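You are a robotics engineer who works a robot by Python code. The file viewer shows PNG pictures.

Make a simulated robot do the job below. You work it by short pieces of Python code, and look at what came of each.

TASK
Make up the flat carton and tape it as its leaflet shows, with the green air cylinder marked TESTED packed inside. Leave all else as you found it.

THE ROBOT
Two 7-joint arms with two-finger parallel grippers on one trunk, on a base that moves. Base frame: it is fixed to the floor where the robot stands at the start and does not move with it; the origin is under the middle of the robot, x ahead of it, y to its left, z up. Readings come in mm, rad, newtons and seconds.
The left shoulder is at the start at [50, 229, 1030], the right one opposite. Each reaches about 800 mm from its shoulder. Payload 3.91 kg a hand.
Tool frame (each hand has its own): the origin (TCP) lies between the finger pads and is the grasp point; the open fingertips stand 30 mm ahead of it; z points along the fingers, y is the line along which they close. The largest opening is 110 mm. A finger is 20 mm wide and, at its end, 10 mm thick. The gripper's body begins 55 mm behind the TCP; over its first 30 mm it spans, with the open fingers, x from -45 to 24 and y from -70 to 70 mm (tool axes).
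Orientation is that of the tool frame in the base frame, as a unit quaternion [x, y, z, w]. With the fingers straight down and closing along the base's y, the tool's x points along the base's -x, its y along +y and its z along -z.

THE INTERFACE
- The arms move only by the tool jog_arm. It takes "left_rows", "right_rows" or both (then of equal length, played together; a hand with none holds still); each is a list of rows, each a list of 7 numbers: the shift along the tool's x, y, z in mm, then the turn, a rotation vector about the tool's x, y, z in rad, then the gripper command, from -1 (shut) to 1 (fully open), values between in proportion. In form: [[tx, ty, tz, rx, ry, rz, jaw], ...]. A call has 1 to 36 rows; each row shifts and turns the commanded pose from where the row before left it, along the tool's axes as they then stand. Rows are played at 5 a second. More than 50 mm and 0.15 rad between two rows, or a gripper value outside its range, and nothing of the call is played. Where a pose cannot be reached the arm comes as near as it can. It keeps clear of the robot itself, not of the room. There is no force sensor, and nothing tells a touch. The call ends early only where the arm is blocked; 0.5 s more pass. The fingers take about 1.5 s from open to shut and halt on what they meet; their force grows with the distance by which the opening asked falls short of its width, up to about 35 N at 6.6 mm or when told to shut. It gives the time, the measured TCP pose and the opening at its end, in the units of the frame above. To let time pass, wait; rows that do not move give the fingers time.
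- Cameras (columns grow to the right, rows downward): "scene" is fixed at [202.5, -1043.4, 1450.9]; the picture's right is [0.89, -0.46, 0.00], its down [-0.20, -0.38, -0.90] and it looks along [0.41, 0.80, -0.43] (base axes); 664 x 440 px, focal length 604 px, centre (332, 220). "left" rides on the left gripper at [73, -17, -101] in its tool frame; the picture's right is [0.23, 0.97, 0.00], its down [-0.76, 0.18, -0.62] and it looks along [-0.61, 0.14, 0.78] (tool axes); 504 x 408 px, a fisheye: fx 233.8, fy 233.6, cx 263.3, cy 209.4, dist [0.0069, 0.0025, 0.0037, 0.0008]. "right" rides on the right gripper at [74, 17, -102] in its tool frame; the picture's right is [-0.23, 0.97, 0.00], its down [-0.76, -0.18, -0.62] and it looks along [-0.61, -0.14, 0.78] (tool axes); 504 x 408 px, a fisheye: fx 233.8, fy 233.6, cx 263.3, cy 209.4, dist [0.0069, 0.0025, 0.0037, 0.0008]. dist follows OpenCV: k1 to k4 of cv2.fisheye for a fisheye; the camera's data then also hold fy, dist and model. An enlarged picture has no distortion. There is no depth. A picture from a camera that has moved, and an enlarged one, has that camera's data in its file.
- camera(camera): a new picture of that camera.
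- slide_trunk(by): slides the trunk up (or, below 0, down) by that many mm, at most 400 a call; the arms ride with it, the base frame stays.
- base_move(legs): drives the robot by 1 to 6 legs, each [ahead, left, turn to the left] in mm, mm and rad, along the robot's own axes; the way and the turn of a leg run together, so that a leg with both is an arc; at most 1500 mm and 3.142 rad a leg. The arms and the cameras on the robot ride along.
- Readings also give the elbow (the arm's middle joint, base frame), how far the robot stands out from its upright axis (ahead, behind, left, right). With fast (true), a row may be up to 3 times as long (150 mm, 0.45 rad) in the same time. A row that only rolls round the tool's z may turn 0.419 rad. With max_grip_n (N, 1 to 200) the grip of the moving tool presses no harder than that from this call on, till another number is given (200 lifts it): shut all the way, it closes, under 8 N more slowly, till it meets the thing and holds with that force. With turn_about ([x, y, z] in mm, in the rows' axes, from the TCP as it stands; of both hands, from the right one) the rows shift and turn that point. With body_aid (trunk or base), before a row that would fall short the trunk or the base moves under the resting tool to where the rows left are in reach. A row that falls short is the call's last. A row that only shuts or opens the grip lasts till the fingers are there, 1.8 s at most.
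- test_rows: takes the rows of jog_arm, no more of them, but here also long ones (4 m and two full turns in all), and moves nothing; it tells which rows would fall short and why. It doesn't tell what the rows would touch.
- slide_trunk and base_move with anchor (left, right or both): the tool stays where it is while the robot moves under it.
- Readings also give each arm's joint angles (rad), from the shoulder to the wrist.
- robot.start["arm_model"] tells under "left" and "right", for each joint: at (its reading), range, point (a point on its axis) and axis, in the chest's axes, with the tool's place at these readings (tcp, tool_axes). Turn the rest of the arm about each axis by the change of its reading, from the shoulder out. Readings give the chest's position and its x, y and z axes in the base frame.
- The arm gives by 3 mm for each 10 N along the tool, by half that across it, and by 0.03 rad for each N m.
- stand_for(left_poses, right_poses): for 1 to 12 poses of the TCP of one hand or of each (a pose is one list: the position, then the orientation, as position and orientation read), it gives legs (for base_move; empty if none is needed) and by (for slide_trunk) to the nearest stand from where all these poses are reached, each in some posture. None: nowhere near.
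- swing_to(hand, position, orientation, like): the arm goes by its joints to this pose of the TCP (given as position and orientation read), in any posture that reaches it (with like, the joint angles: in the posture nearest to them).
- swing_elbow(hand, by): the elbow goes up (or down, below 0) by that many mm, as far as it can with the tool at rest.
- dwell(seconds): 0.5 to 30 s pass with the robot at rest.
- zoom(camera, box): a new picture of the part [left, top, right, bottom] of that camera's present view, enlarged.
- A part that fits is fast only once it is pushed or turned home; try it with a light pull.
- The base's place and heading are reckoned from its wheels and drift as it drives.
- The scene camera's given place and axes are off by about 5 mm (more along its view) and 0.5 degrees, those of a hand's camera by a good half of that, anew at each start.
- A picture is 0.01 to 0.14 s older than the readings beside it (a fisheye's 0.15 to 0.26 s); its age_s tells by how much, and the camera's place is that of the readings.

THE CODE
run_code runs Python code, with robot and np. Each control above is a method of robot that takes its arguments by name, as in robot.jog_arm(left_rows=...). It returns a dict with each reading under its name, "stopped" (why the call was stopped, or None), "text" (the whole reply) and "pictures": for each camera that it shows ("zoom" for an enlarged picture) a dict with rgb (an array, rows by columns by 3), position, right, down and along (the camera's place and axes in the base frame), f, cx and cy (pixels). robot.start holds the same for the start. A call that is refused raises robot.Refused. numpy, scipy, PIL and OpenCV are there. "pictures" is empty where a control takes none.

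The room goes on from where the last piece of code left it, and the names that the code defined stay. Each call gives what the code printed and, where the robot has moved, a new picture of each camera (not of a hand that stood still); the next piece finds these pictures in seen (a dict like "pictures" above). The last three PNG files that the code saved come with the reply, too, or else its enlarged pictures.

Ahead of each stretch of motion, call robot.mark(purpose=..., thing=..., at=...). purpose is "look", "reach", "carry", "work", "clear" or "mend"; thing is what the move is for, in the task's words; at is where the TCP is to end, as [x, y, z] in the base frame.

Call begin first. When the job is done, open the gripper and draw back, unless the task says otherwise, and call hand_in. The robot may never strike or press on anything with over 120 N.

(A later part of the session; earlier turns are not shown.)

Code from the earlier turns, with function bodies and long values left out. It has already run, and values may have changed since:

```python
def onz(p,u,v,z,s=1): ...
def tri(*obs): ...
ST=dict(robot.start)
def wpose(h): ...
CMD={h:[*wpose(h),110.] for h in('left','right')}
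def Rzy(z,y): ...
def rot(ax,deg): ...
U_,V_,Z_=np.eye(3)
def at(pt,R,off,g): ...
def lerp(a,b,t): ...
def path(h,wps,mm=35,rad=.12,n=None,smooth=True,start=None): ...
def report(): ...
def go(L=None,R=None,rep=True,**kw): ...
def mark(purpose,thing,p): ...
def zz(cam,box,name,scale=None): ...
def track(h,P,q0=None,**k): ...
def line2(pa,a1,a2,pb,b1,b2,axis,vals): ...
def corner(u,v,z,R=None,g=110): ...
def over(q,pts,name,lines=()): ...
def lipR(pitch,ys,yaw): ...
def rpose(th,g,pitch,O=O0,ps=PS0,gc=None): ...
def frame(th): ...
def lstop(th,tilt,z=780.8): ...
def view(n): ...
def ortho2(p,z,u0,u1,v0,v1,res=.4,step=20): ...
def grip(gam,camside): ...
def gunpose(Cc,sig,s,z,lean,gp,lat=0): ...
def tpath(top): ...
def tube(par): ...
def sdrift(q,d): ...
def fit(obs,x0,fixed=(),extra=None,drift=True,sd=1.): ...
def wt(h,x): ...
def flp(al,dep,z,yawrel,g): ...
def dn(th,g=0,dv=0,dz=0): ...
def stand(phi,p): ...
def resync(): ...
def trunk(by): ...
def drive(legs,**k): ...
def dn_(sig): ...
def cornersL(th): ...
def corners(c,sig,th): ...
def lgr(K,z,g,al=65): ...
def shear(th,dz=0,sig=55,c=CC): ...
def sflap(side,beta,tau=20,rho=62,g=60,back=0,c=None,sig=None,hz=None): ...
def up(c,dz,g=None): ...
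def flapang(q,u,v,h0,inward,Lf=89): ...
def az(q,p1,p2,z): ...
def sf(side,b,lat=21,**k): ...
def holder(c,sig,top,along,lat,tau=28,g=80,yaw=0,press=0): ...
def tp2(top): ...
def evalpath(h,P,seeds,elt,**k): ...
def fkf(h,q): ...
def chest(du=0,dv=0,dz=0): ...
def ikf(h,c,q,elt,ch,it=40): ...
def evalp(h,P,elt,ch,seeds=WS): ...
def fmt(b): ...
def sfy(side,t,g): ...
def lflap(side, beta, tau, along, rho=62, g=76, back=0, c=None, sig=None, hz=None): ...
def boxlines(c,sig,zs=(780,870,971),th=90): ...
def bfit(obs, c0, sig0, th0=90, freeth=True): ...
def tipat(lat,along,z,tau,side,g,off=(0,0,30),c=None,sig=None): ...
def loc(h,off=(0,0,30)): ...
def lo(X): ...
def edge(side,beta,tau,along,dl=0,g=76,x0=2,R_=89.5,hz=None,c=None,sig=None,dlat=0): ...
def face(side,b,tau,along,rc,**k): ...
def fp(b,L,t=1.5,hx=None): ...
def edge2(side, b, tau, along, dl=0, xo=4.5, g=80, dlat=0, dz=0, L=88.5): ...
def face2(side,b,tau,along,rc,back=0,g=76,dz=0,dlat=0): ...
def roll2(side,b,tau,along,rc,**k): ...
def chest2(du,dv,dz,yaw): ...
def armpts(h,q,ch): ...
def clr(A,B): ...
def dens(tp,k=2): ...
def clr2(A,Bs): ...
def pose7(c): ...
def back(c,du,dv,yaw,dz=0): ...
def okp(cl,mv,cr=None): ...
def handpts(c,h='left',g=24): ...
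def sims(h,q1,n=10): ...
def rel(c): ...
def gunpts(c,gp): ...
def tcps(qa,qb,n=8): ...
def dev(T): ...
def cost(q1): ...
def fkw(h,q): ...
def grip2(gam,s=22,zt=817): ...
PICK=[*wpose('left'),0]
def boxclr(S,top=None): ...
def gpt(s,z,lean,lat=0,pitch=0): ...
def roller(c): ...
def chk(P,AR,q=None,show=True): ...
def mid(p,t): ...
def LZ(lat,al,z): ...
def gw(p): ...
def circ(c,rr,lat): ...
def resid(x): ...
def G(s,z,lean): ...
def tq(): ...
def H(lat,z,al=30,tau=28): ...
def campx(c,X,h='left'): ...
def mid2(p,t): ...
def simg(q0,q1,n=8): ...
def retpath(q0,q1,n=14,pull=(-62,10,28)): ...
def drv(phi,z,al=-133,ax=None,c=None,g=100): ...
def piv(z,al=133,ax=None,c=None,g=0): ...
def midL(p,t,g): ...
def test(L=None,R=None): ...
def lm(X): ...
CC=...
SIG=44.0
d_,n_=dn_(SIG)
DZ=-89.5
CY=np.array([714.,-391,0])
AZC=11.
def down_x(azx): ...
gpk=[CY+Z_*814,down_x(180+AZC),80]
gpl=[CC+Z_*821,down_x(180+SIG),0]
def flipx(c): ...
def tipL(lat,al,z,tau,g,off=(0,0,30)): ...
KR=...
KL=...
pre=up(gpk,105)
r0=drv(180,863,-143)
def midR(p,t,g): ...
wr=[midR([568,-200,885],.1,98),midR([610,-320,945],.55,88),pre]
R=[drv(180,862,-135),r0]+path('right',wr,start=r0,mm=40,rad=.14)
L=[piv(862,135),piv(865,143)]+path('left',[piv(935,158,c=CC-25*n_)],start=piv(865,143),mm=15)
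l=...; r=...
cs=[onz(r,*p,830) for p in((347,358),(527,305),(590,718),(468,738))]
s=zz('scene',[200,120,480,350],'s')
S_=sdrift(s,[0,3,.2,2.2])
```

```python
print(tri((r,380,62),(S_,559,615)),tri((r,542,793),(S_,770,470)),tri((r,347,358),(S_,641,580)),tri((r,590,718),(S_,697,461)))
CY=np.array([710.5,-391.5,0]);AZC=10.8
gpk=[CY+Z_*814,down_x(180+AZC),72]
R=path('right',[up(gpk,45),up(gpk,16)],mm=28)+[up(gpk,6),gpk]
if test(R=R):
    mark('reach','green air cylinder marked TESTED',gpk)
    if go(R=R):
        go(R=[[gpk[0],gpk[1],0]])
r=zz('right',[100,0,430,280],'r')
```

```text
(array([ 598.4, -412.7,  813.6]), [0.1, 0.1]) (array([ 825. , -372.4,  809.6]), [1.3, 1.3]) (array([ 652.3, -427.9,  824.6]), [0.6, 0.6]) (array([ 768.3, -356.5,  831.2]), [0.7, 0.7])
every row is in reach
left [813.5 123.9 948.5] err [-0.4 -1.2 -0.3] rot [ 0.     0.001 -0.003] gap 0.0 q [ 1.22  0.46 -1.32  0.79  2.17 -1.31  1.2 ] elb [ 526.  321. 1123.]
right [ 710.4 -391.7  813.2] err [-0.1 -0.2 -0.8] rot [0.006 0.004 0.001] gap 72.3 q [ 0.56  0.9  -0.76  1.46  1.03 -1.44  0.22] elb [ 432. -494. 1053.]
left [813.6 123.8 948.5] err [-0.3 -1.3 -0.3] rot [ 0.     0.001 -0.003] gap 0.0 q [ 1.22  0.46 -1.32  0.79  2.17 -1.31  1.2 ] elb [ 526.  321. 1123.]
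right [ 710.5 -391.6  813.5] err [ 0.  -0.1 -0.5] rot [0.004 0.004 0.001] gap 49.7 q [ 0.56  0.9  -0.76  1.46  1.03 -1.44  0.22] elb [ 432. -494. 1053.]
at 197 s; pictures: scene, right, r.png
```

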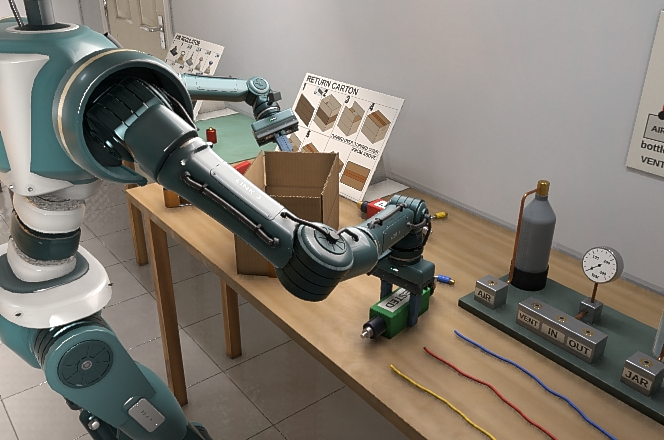

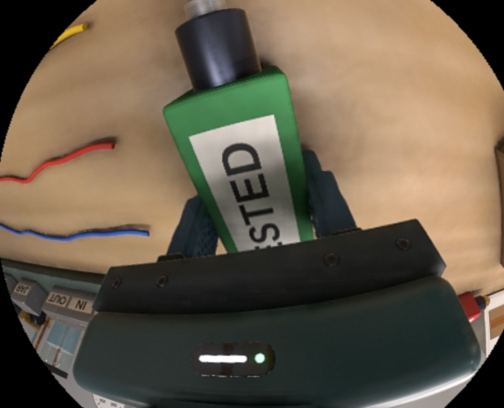

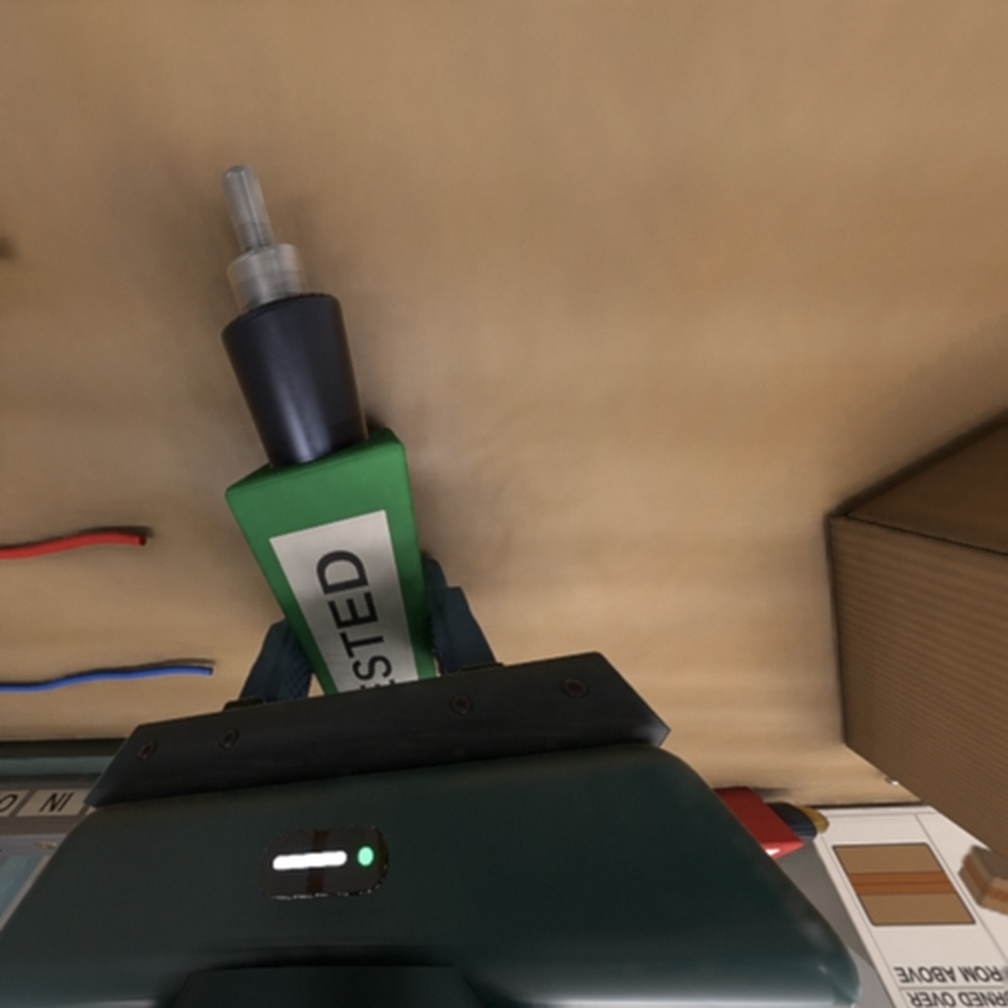

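```python
g0=[gpk[0],gpk[1],0];top=[CC+2*n_+3*d_+Z_*1026,down_x(180+SIG),0]
wr=[up(g0,70),[np.array([712,-345,985.]),lerp(g0,top,.25)[1],0],[np.array([712,-215,1036.]),lerp(g0,top,.65)[1],0],top]
R=[up(g0,8)]+path('right',wr,start=up(g0,8),mm=36)
def cylpts(c): return np.array([c[0]+c[1]@[x_,0,8] for x_ in(-104,-80,-45,-15,15,45,80,104)]),np.array([12,18,33,33,33,33,18,12])
print([round(boxclr(cylpts(c))) for c in R])
AL=armpts('left',np.array(ST['left_joint angles']),chest());print([round(clr(AL,cylpts(c))) for c in R+[up(top,-40),up(top,-80)]],round(clr(AL,handpts(up(top,-100),'right'))))
if test(R=R+[up(top,-204)]):
    mark('carry','green air cylinder marked TESTED',up(top,-205));go(R=R)
r=zz('right',[0,0,504,408],'r');l=zz('left',[0,0,504,408],'l');s=zz('scene',[200,70,400,290],'s')
```

```text
[169, 169, 169, 159, 141, 120, 96, 70, 47, 29, 20, 19, 17, 14, 10]
[463, 454, 447, 431, 407, 383, 353, 317, 278, 242, 207, 173, 141, 111, 86, 67, 58] 124
every row is in reach
left [813.8 123.9 948.5] err [-0.1 -1.2 -0.3] rot [ 0.     0.001 -0.003] gap 0.0 q [ 1.22  0.46 -1.32  0.8   2.17 -1.31  1.21] elb [ 526.  324. 1121.]
right [ 712.6  -33.6 1026.5] err [ 0.  -2.3  0.5] rot [0.005 0.004 0.002] gap 49.7 q [ 1.38  0.25 -1.31  1.47  1.37 -1.76  0.48] elb [ 604. -308. 1164.]
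at 200 s; pictures: scene, right, r.png, l.png, s.png
```

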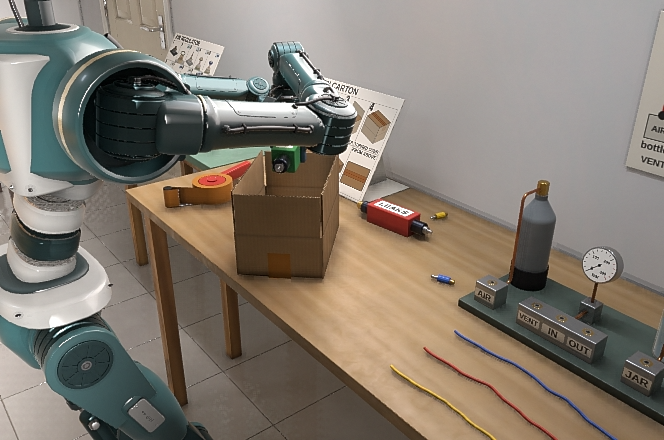

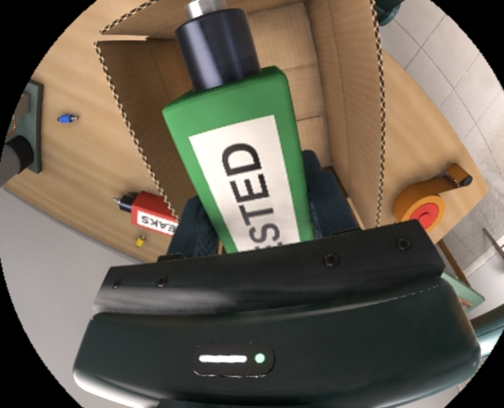

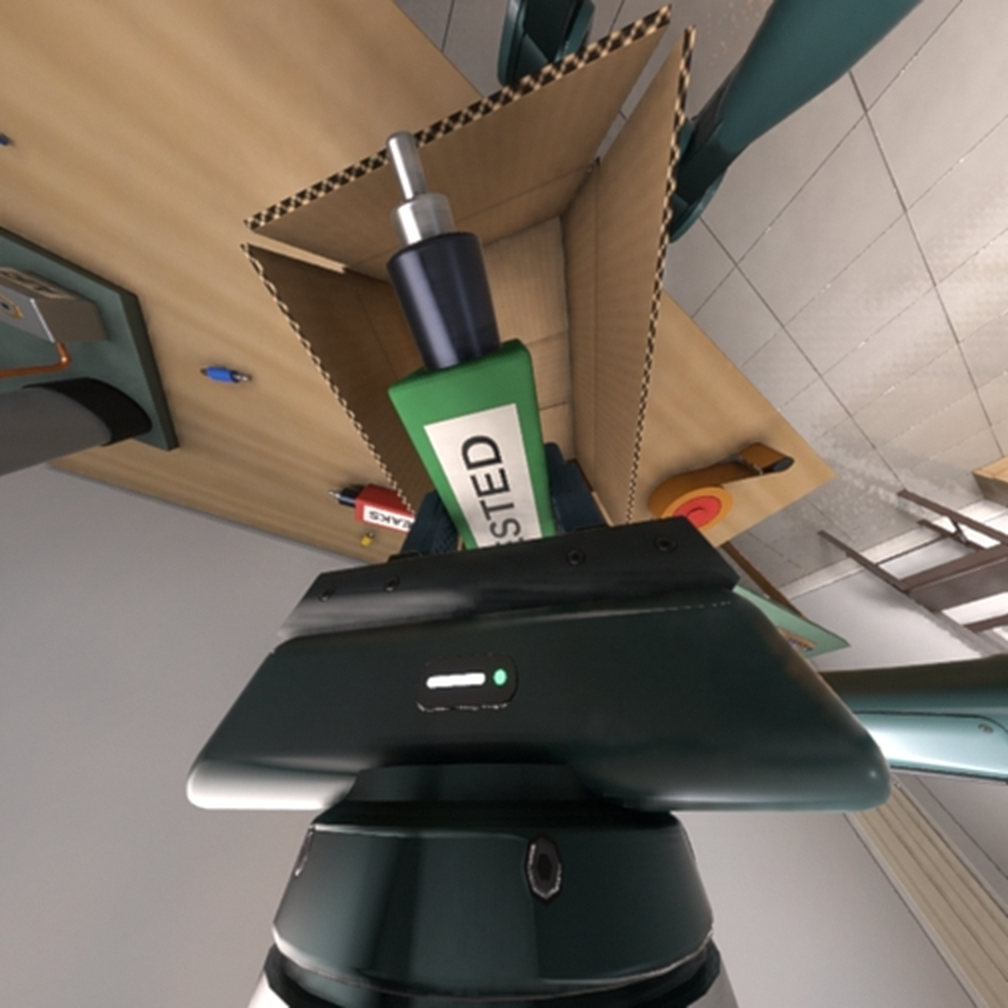

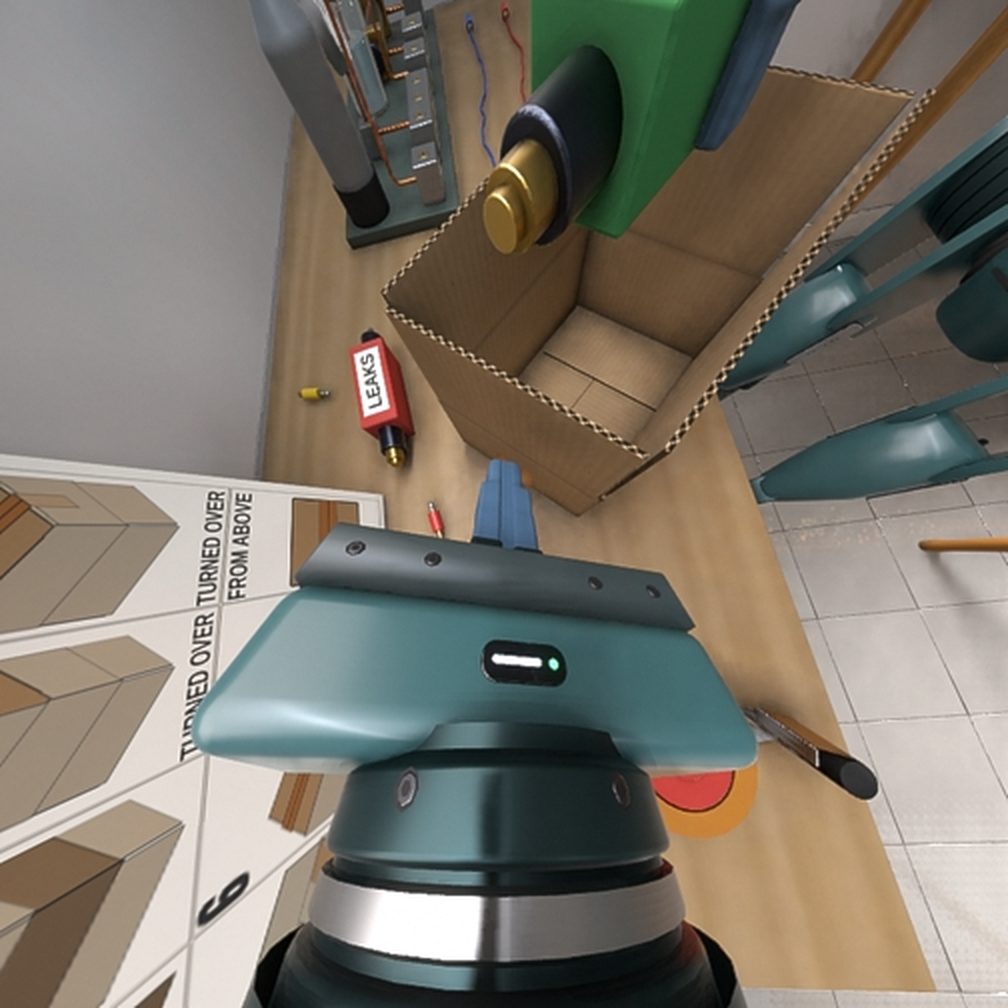

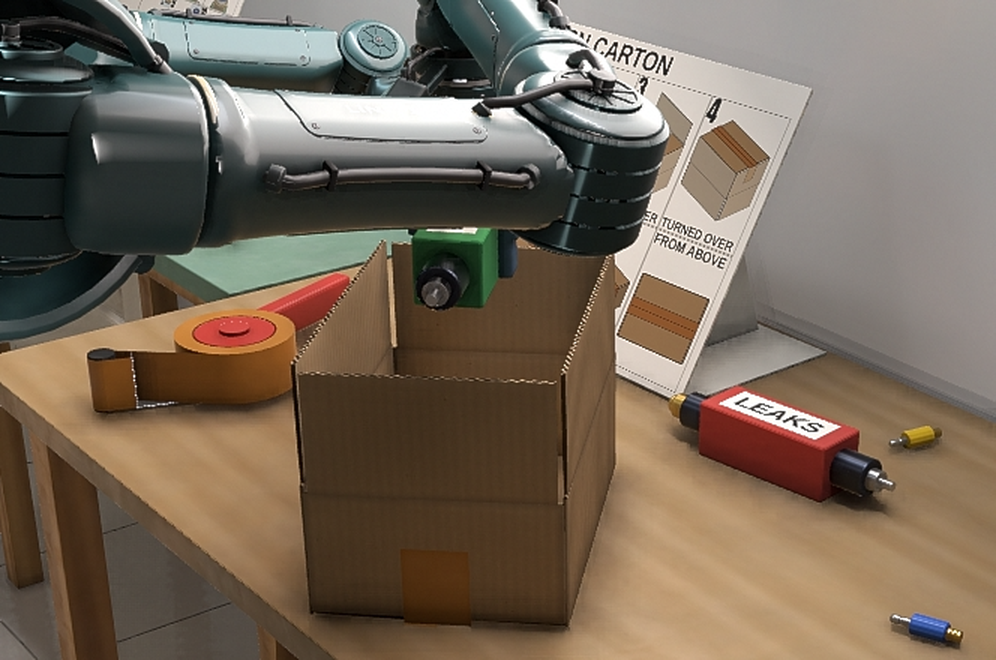

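```python
zc=wpose('right')[0][2]-8.5
print('near flap',lo(onz(r,247,222,971)),lo(onz(r,670,12,971)),'long',lo(onz(r,243,245,975)),lo(onz(r,690,28,975)),'rod tip',lo(onz(r,401,137,zc)),'model',lo(wt('right',[114,0,8])))
print('hinge',lo(onz(r,345,271,881)),lo(onz(r,597,163,881)))
print('brass tip',lo(onz(l,503,221,zc)),'model',lo(wt('right',[-116,0,8])),'far flap',lo(onz(l,386,311,971)),lo(onz(l,648,456,971)))
S_=sdrift(s,[0,3,.2,2.2])
print(tri((r,247,222),(l,634,43),(S_,559,382)),tri((r,670,12),(l,914,95),(S_,303,373)),tri((r,243,245),(l,626,35),(S_,564,370)),tri((r,690,28),(l,933,90),(S_,294,363)))
```

```text
near flap [  86.5 -127.   971. ] [ -83.  -132.7  971. ] long [  91.5 -120.5  975. ] [ -87.9 -127.   975. ] rod tip [   3.9 -112.8 1018. ] model [   3.9 -112.5 1018.4]
hinge [  94.5 -123.8  881. ] [ -88.1 -130.6  881. ]
brass tip [   9.6  108.5 1018. ] model [   3.3  117.5 1018.6] far flap [ 89.  133.6 971. ] [-83.2 127.2 971. ]
(array([ 678.2, -183.2,  972.4]), [1.5, 2.0, 2.9]) (array([555.8, -64.5, 970.9]), [0.1, 1.0, 1.1]) (array([ 685.6, -180.3,  977.7]), [0.7, 1.5, 2.1]) (array([555.4, -56.5, 974.8]), [1.0, 0.6, 0.4])
at 200 s; pictures: none, as the robot has not moved
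```

```python
gpl=[CC+.5*n_+3*d_+Z_*820,top[1],0]
R=[up(gpl,z_) for z_ in(198,180,155,125,95,68,44,26,14,7,3,0)]
if test(R=R): go(R=R)
r=zz('right',[0,0,504,408],'r');l=zz('left',[200,0,450,220],'l')
```

```text
every row is in reach
left [813.7 123.8 948.4] err [-0.2 -1.3 -0.4] rot [ 0.     0.001 -0.003] gap 0.0 q [ 1.22  0.46 -1.32  0.79  2.17 -1.31  1.2 ] elb [ 527.  324. 1123.]
right [710.9 -31.9 820.4] err [-0.6 -1.6  0.4] rot [0.005 0.004 0.002] gap 49.7 q [ 1.08  0.19 -1.5   1.23  1.13 -1.39  0.37] elb [ 572. -291. 1072.]
at 203 s; pictures: scene, right, r.png, l.png
```

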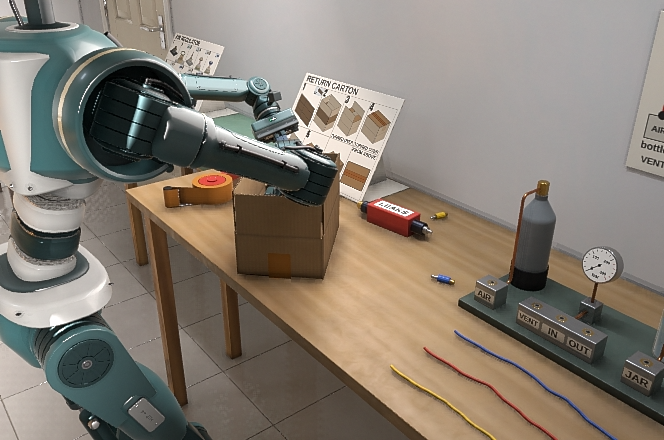

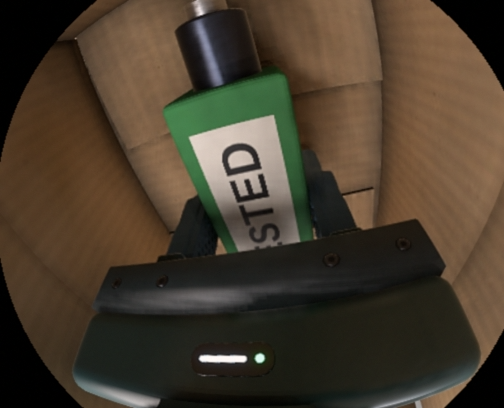

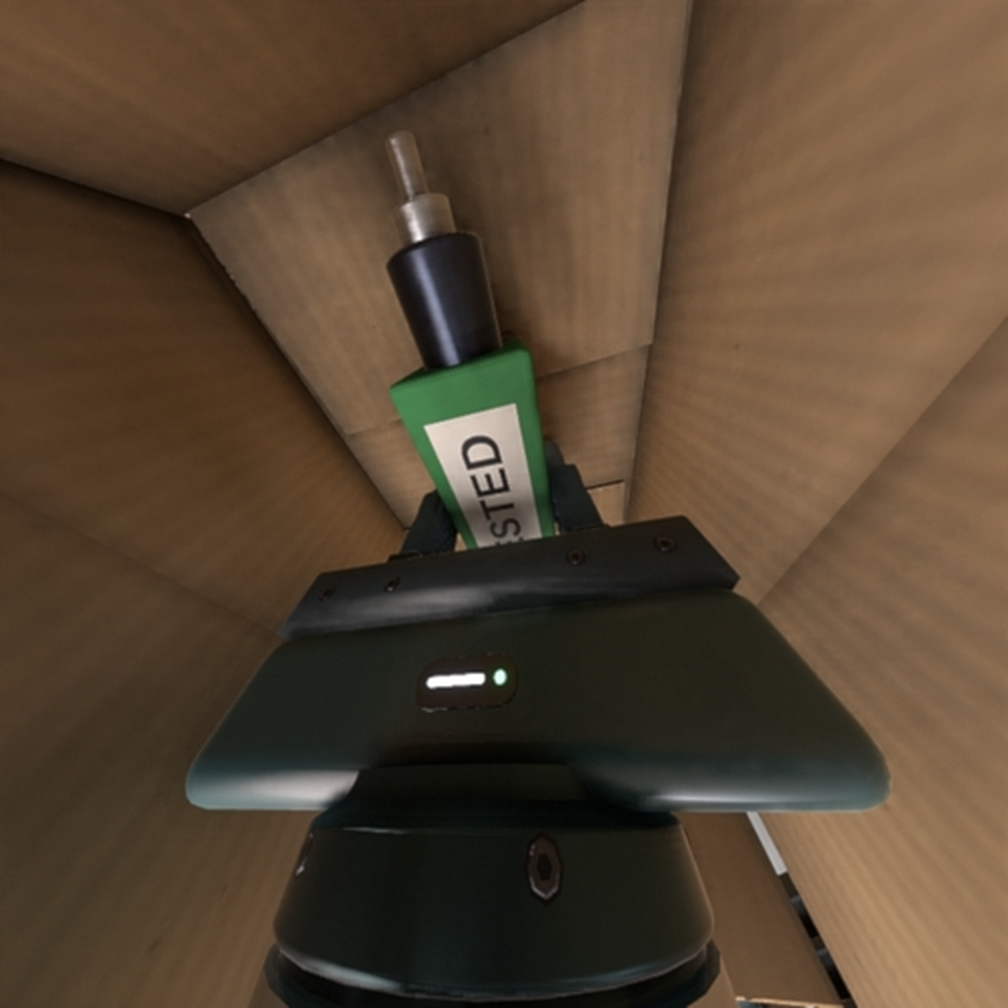

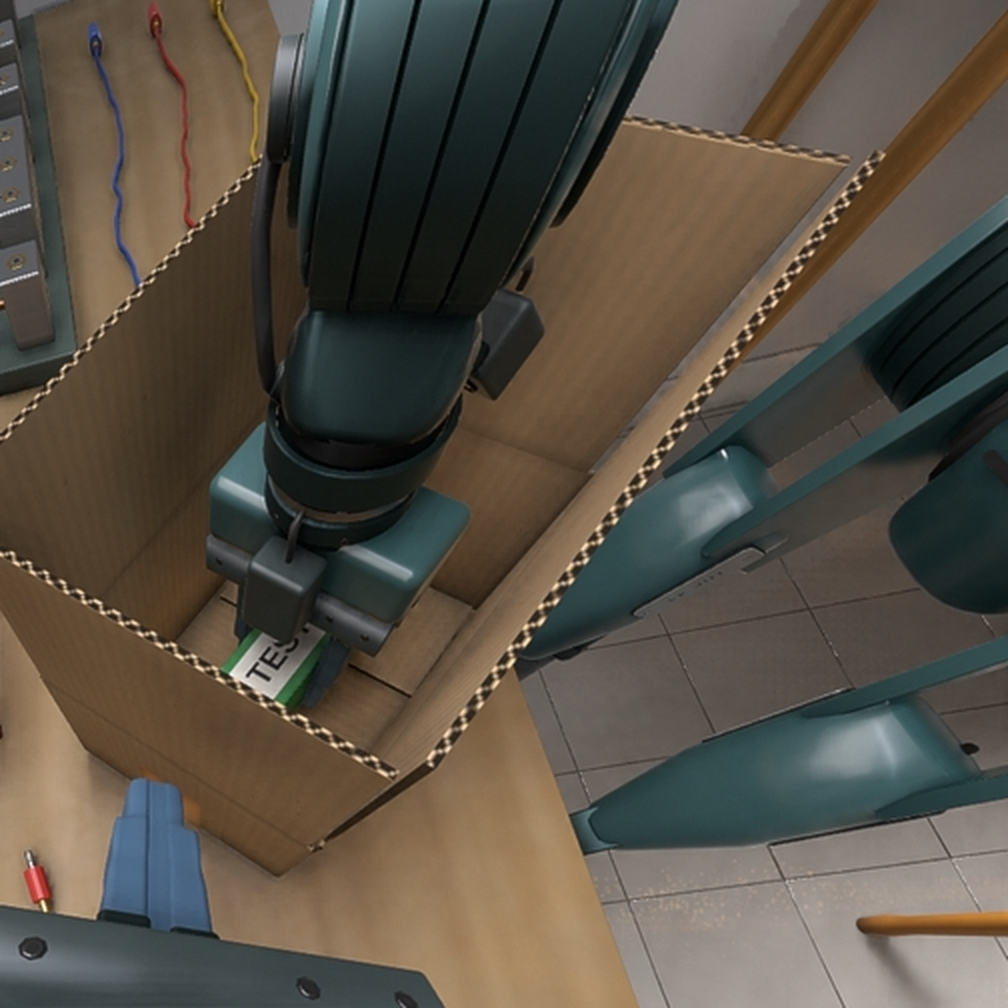

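```python
from PIL import Image
for c in ['scene','left','right']:
    r=robot.camera(camera=c);Image.fromarray(r['pictures'][c]['rgb']).resize((1008,816) if c!='scene' else (1328,880),Image.LANCZOS).save(f'/tmp/now_{c}.png')
report();print(CMD)
```

```text
left [813.7 123.8 948.4] err [-0.2 -1.3 -0.4] rot [ 0.     0.001 -0.003] gap 0.0 q [ 1.22  0.46 -1.32  0.79  2.17 -1.31  1.2 ] elb [ 527.  324. 1123.]
right [710.9 -31.9 820.4] err [-0.6 -1.6  0.4] rot [0.005 0.004 0.002] gap 49.7 q [ 1.08  0.19 -1.5   1.23  1.13 -1.39  0.37] elb [ 572. -291. 1072.]
{'left': [array([813.858, 125.099, 948.834]), array([[-0.395, -0.918, -0.027],
       [-0.583,  0.273, -0.766],
       [ 0.71 , -0.287, -0.643]]), np.float64(0.0)], 'right': [array([711.505, -30.276, 820.   ]), array([[-0.719, -0.695, -0.   ],
       [-0.695,  0.719, -0.   ],
       [ 0.   ,  0.   , -1.   ]]), 0]}
at 203 s; pictures: now_scene.png, now_left.png, now_right.png
```

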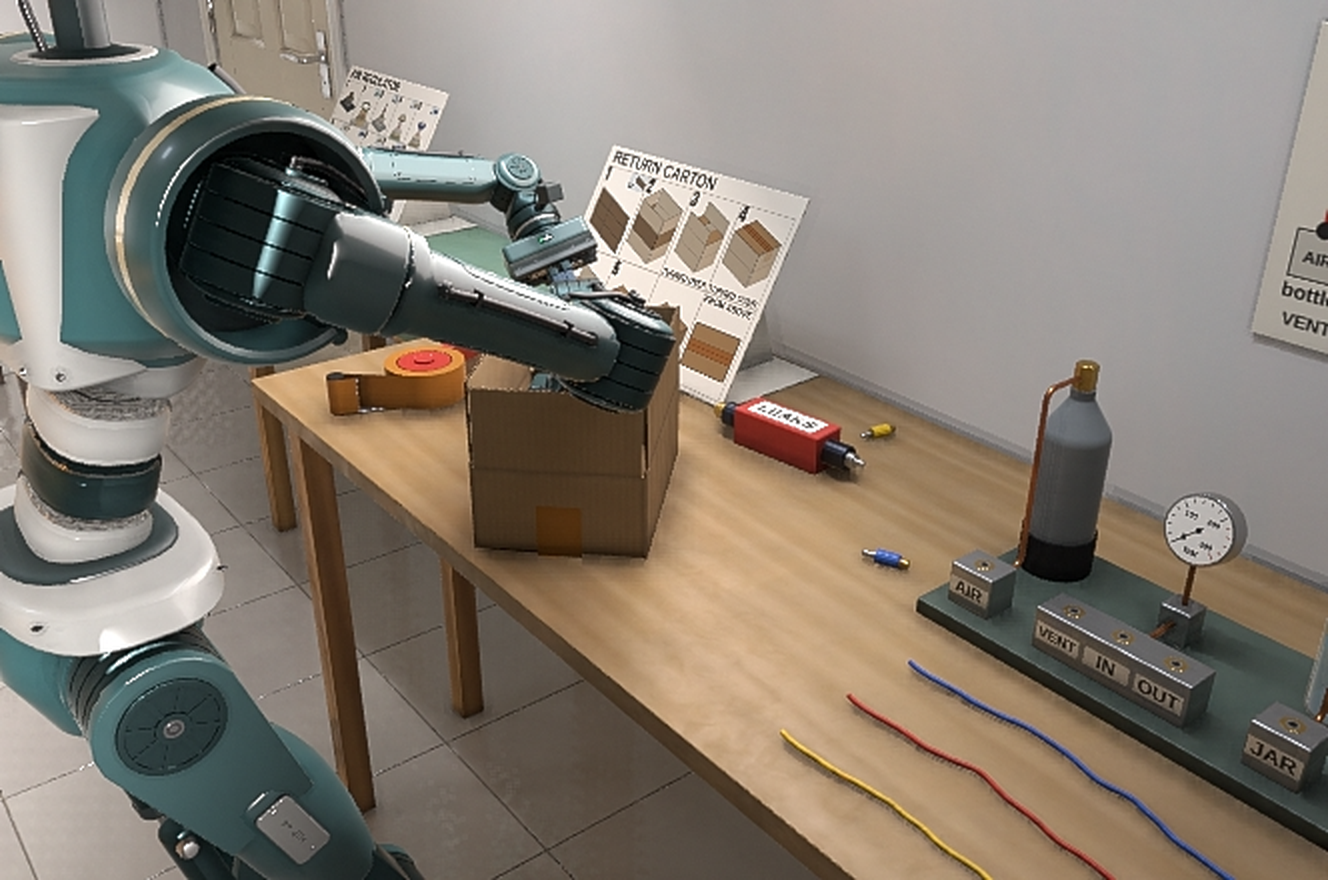

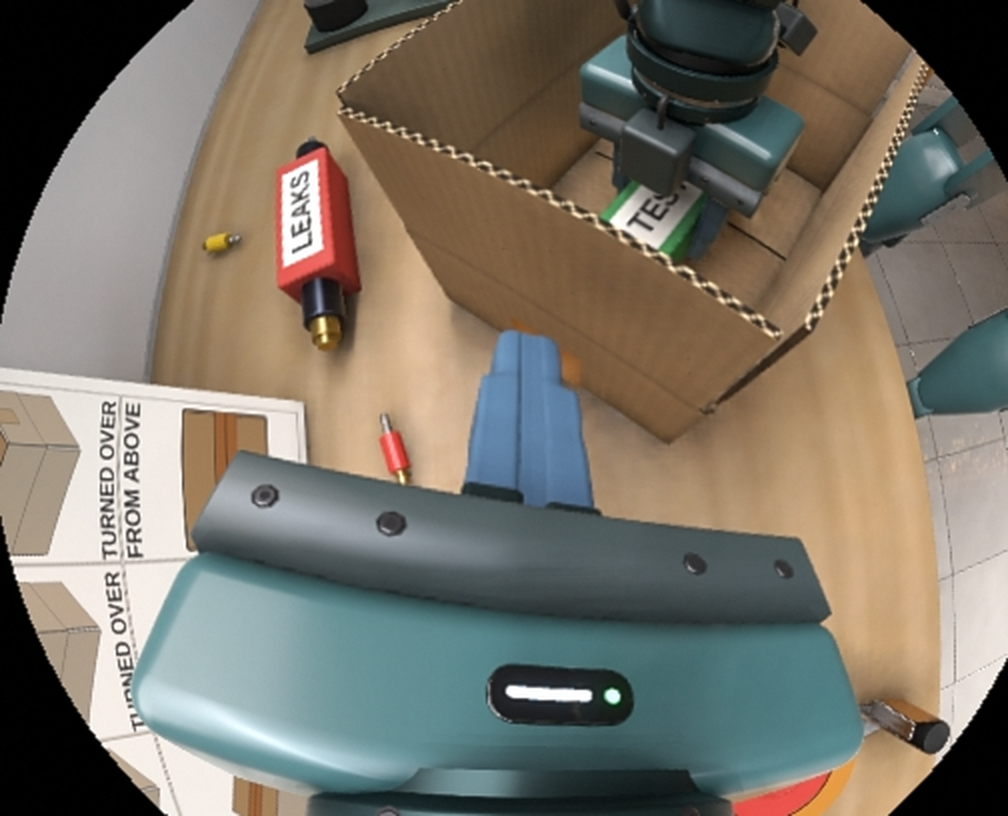

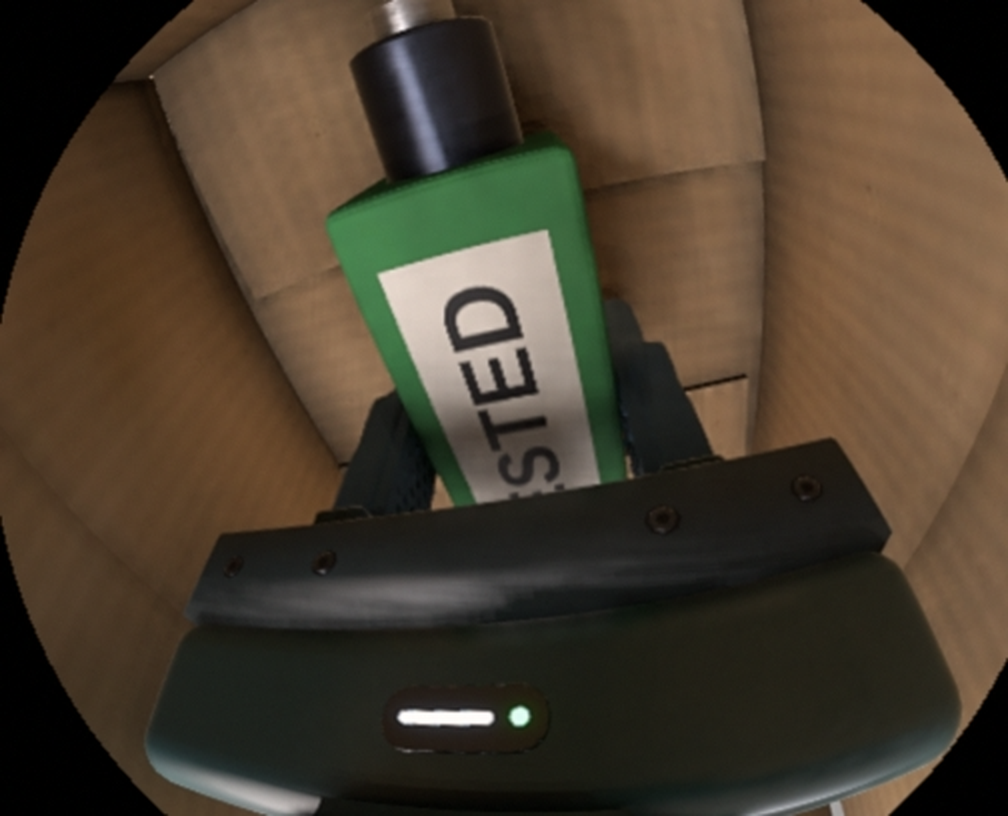

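```python
import linecache
ks=sorted([k for k in linecache.cache if k.startswith('code')],key=lambda k:int(k[4:]))
src={int(k[4:]):''.join(linecache.cache[k][2]) for k in ks}
HZ=881.;HL=884.;HX=884.;TOP=886.
def sf(side,b,tau,**k):
    c=sflap(side,b,tau,**k);c[0]=c[0]+n_*(1.5)-d_*(-1.0);return c
r0=up(gpl,-1.5);r1=[r0[0],r0[1],70]
eR=sf(-1,0,16,back=9);eL=sf(1,0,9,back=9)
def mR(al,z,t,g): return [LZ(1,al,z),lerp(r1,eR,t)[1],g]
wr=[mR(3,890,0,70),mR(-22,975,.15,66),mR(-75,1024,.5,62),mR(-135,1026,.85,60),mR(-162,1000,1,60),eR]
R=[r0,r1,up(r1,10)]+path('right',wr,start=up(r1,10),mm=34)
L=[CMD['left']]*5+path('left',[eL],n=len(R)-5)
bs=[0,8,18,30,43,56,69,82,94,104,111,114]
L2=[sf(1,b,np.interp(b,[0,45],[9,20])) for b in bs];R2=[sf(-1,b,np.interp(b,[0,45],[16,20])) for b in bs]
print(len(R));test(L+L2,R+R2);track('left',L+L2);track('right',R+R2)
for a,b in list(zip(L+L2,R+R2))[::2]:
    print(lo(a[0]+a[1]@[0,0,30]),lo(b[0]+b[1]@[0,0,30]),round(clr(handpts(a,'left',60),handpts(b,'right',60))))
```

```text
14
every row is in reach
track err 0.0 min margin 0.48 [ 1.33  0.11 -1.64  0.77  1.82 -1.41  1.31] elbow [ 565.  220. 1144.]
track err 0.0 min margin 0.18 [ 1.01  0.63 -1.42  1.98  0.88 -1.29  0.64] elbow [ 531. -424. 1080.]
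[-24.2 168.  929.6] [  0.5   3.  788.5] 111
[-24.2 168.  929.6] [  0.5   3.  798.5] 109
[-24.2 168.  929.6] [  1.    3.  861.8] 112
[-18.4 163.6 931.4] [  1.  -11.5 924.7] 135
[-12.8 160.  933.8] [  1.  -44.6 979.1] 140
[ -7.1 156.9 936.9] [   1.  -100.4  996. ] 180
[ -1.4 154.4 940.8] [   1.  -153.5  974. ] 219
[  1.5 144.4 943. ] [   1.5 -142.1  943. ] 192
[  1.5 123.3 943.5] [   1.5 -120.9  943.4] 166
[  1.5  94.8 931.5] [  1.5 -92.8 931.5] 133
[  1.5  74.8 906.2] [  1.5 -72.8 906.2] 98
[  1.5  69.2 883.7] [  1.5 -67.2 883.7] 87
[  1.5  70.2 867.7] [  1.5 -68.2 867.7] 89
at 203 s; pictures: scene
```

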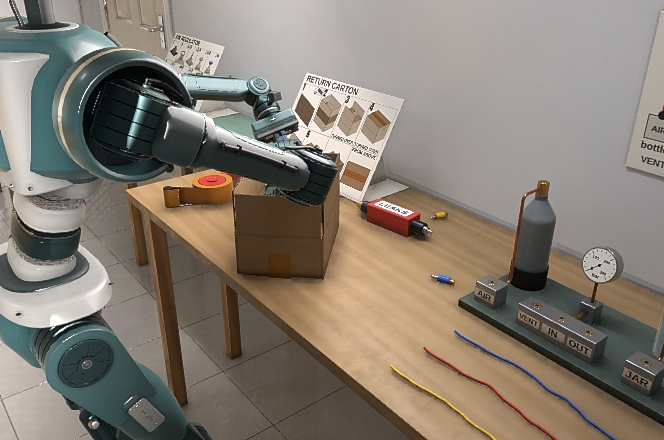

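```python
mark('clear','green air cylinder marked TESTED',R[7])
# release, rise
ok=go(L[:2],R[:2],rep=False)
mark('reach','carton short flaps (top)',R[-1])
if ok: go(L[2:],R[2:])
s=zz('scene',[200,110,400,310],'s');l=zz('left',[0,0,504,408],'l');r=zz('right',[0,0,504,408],'r')
over(l,[],'l',boxlines(CC,SIG,(780,881,971)));over(r,[],'r',boxlines(CC,SIG,(780,881,971)))
```

```text
left [822.5  74.8 973.8] err [-1.3 -2.   1.2] rot [ 0.003 -0.005 -0.001] gap 59.5 q [ 1.49  0.12 -1.63  0.7   1.72 -1.51  1.27] elb [ 574.  223. 1195.]
right [ 592.7 -145.8  972.3] err [-2.7 -2.   0.5] rot [ 0.001 -0.002  0.004] gap 59.4 q [ 1.08  0.84 -1.31  2.31  1.08 -1.48  0.7 ] elb [ 510. -478. 1122.]
at 207 s; pictures: scene, right, left, s.png, l.png, r.png
```

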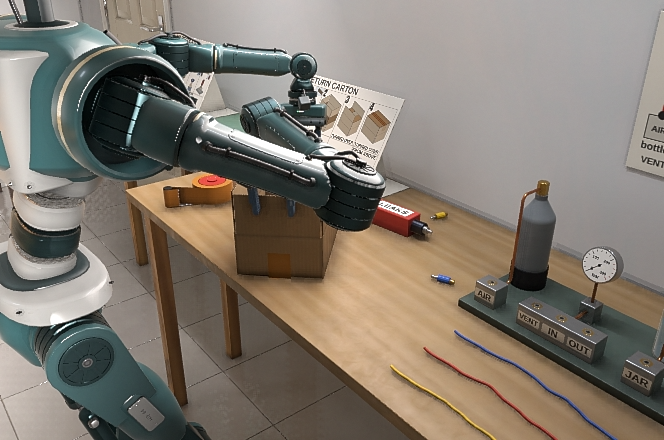

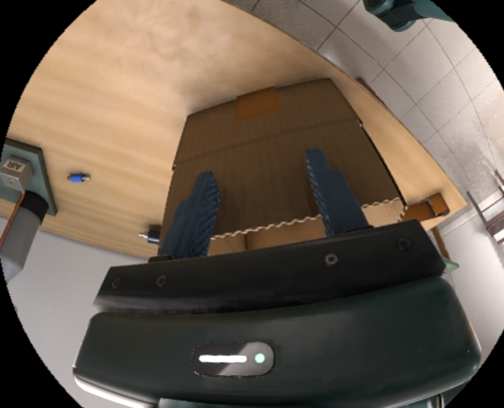

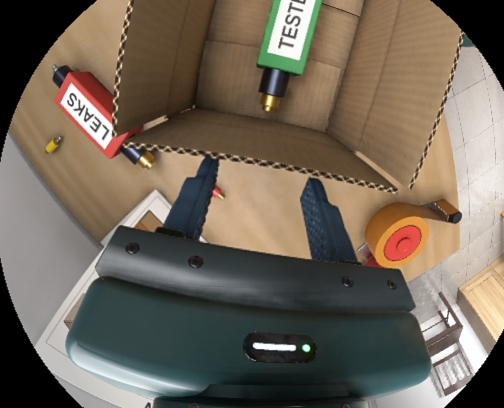

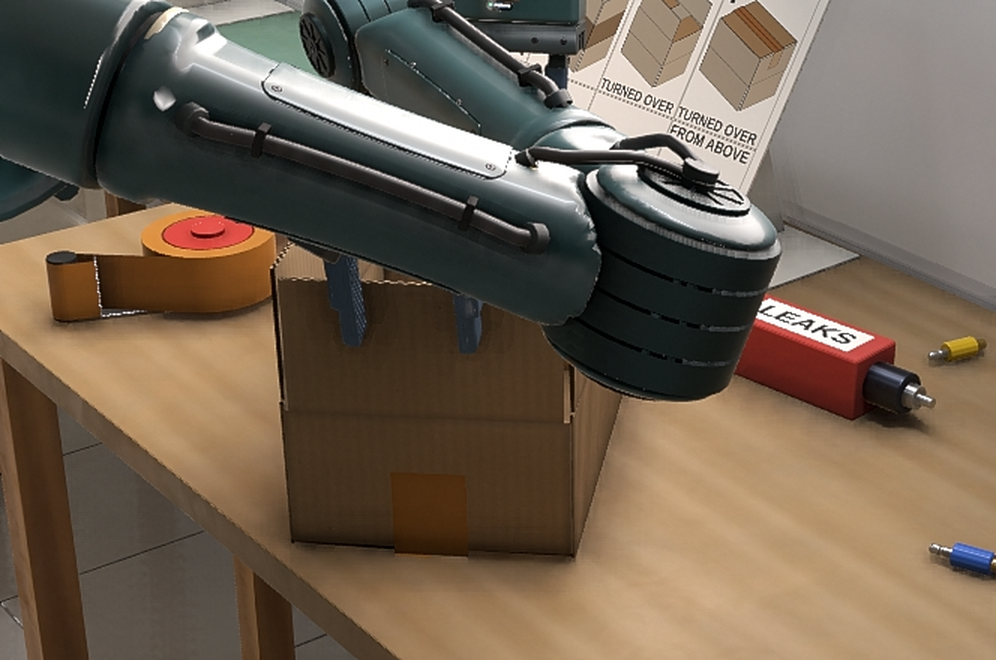

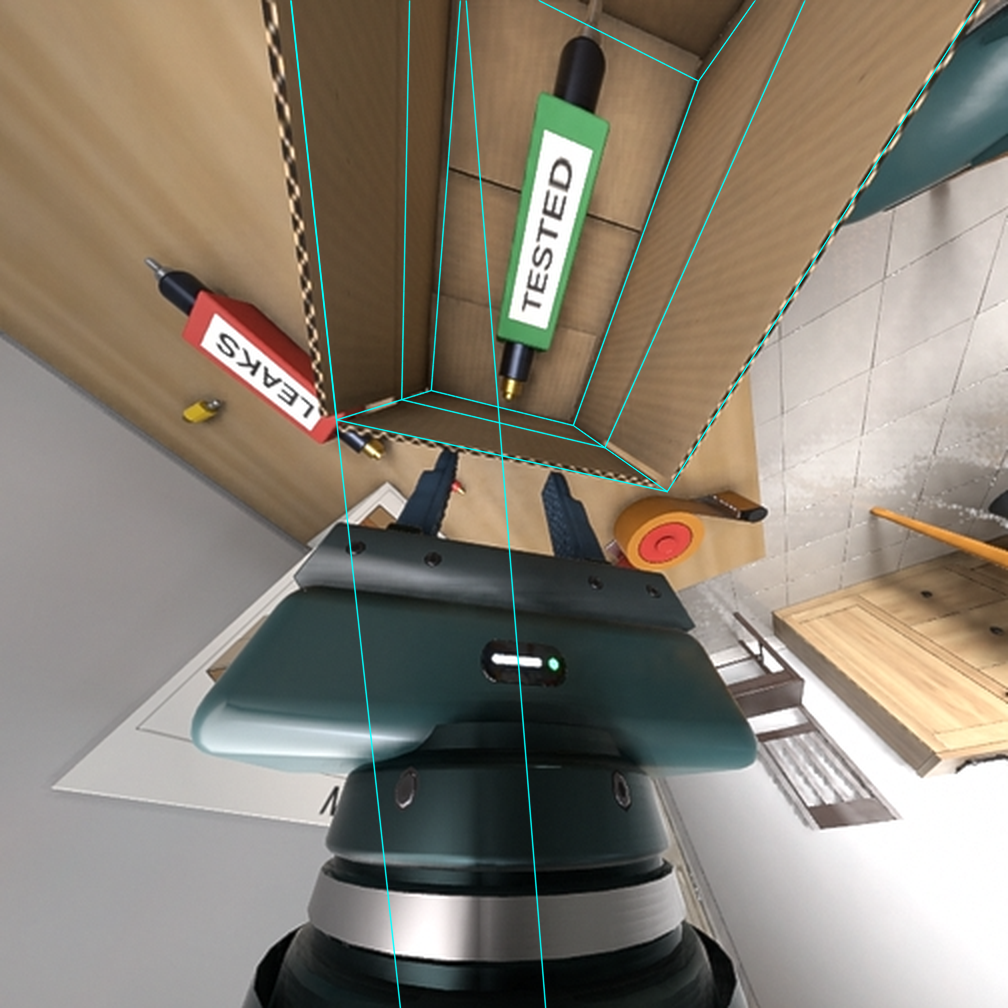

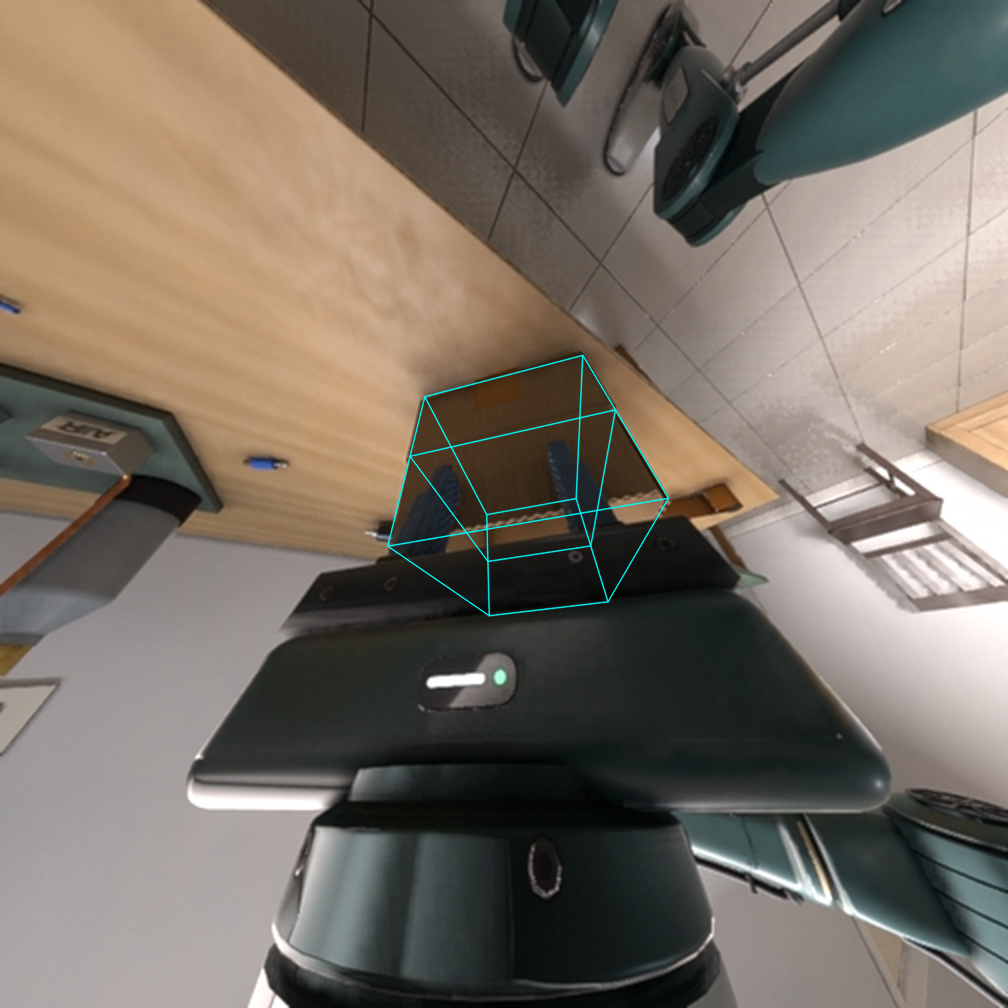

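```python
for nm,p in dict(far1=(499,334),far2=(548,346),near1=(541,96),near2=(609,122)).items(): print(nm,lo(onz(l,*p,836)))
for nm,p in dict(A=(663,485),D=(341,424)).items(): print(nm,lo(onz(l,*p,971)))
for nm,p in dict(A=(672,487),B=(981,0),D=(328,410),C=(271,0)).items(): print('long',nm,lo(onz(l,*p,974)))
for b in (105,110,114,118,122): print(b,130-90*np.sin(np.radians(b))+3*abs(np.cos(np.radians(b))),881+90*np.cos(np.radians(b))-1.5)
```

```text
far1 [ 22.9  65.1 836. ]
far2 [-22.3  63.5 836. ]
near1 [ 23.9 -60.6 836. ]
near2 [-22.5 -62.2 836. ]
A [-85.8 127.4 971. ]
D [ 88.2 132.2 971. ]
long A [-88.9 126.6 974. ]
long B [-87.9 -20.7 974. ]
long D [ 91.6 126.  974. ]
long C [ 93.2  26.1 974. ]
105 43.84313276929141 856.2062859407731
110 46.453724559245245 848.7181871006898
114 49.00111874139332 842.893702123178
118 51.94313133105425 837.2475593492699
122 55.26542913862127 831.8072662190116
at 207 s; pictures: none, as the robot has not moved
```

```python
bs=[0,8,18,30,43,56,69,82,94,104,111,115,115]
L2=[sf(1,b,np.interp(b,[0,45],[9,20])) for b in bs];R2=[sf(-1,b,np.interp(b,[0,45],[16,20])) for b in bs]
if test(L2,R2):
    mark('work','carton short flaps (fold them in)',R2[-1]);go(L2,R2)
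l=zz('left',[100,0,430,260],'l');r=zz('right',[80,40,420,300],'r')
```

```text
every row is in reach
left [766.5  21.  895.1] err [-2.  -2.4  3. ] rot [ 0.003 -0.003 -0.004] gap 59.5 q [ 1.33  0.11 -1.63  0.78  1.8  -1.42  1.32] elb [ 564.  222. 1143.]
right [654.2 -88.3 894.5] err [ 1.2 -0.1  2.4] rot [ 0.001 -0.005  0.001] gap 59.4 q [ 1.    0.64 -1.42  1.98  0.87 -1.29  0.63] elb [ 529. -425. 1080.]
at 210 s; pictures: scene, right, left, l.png, r.png
```

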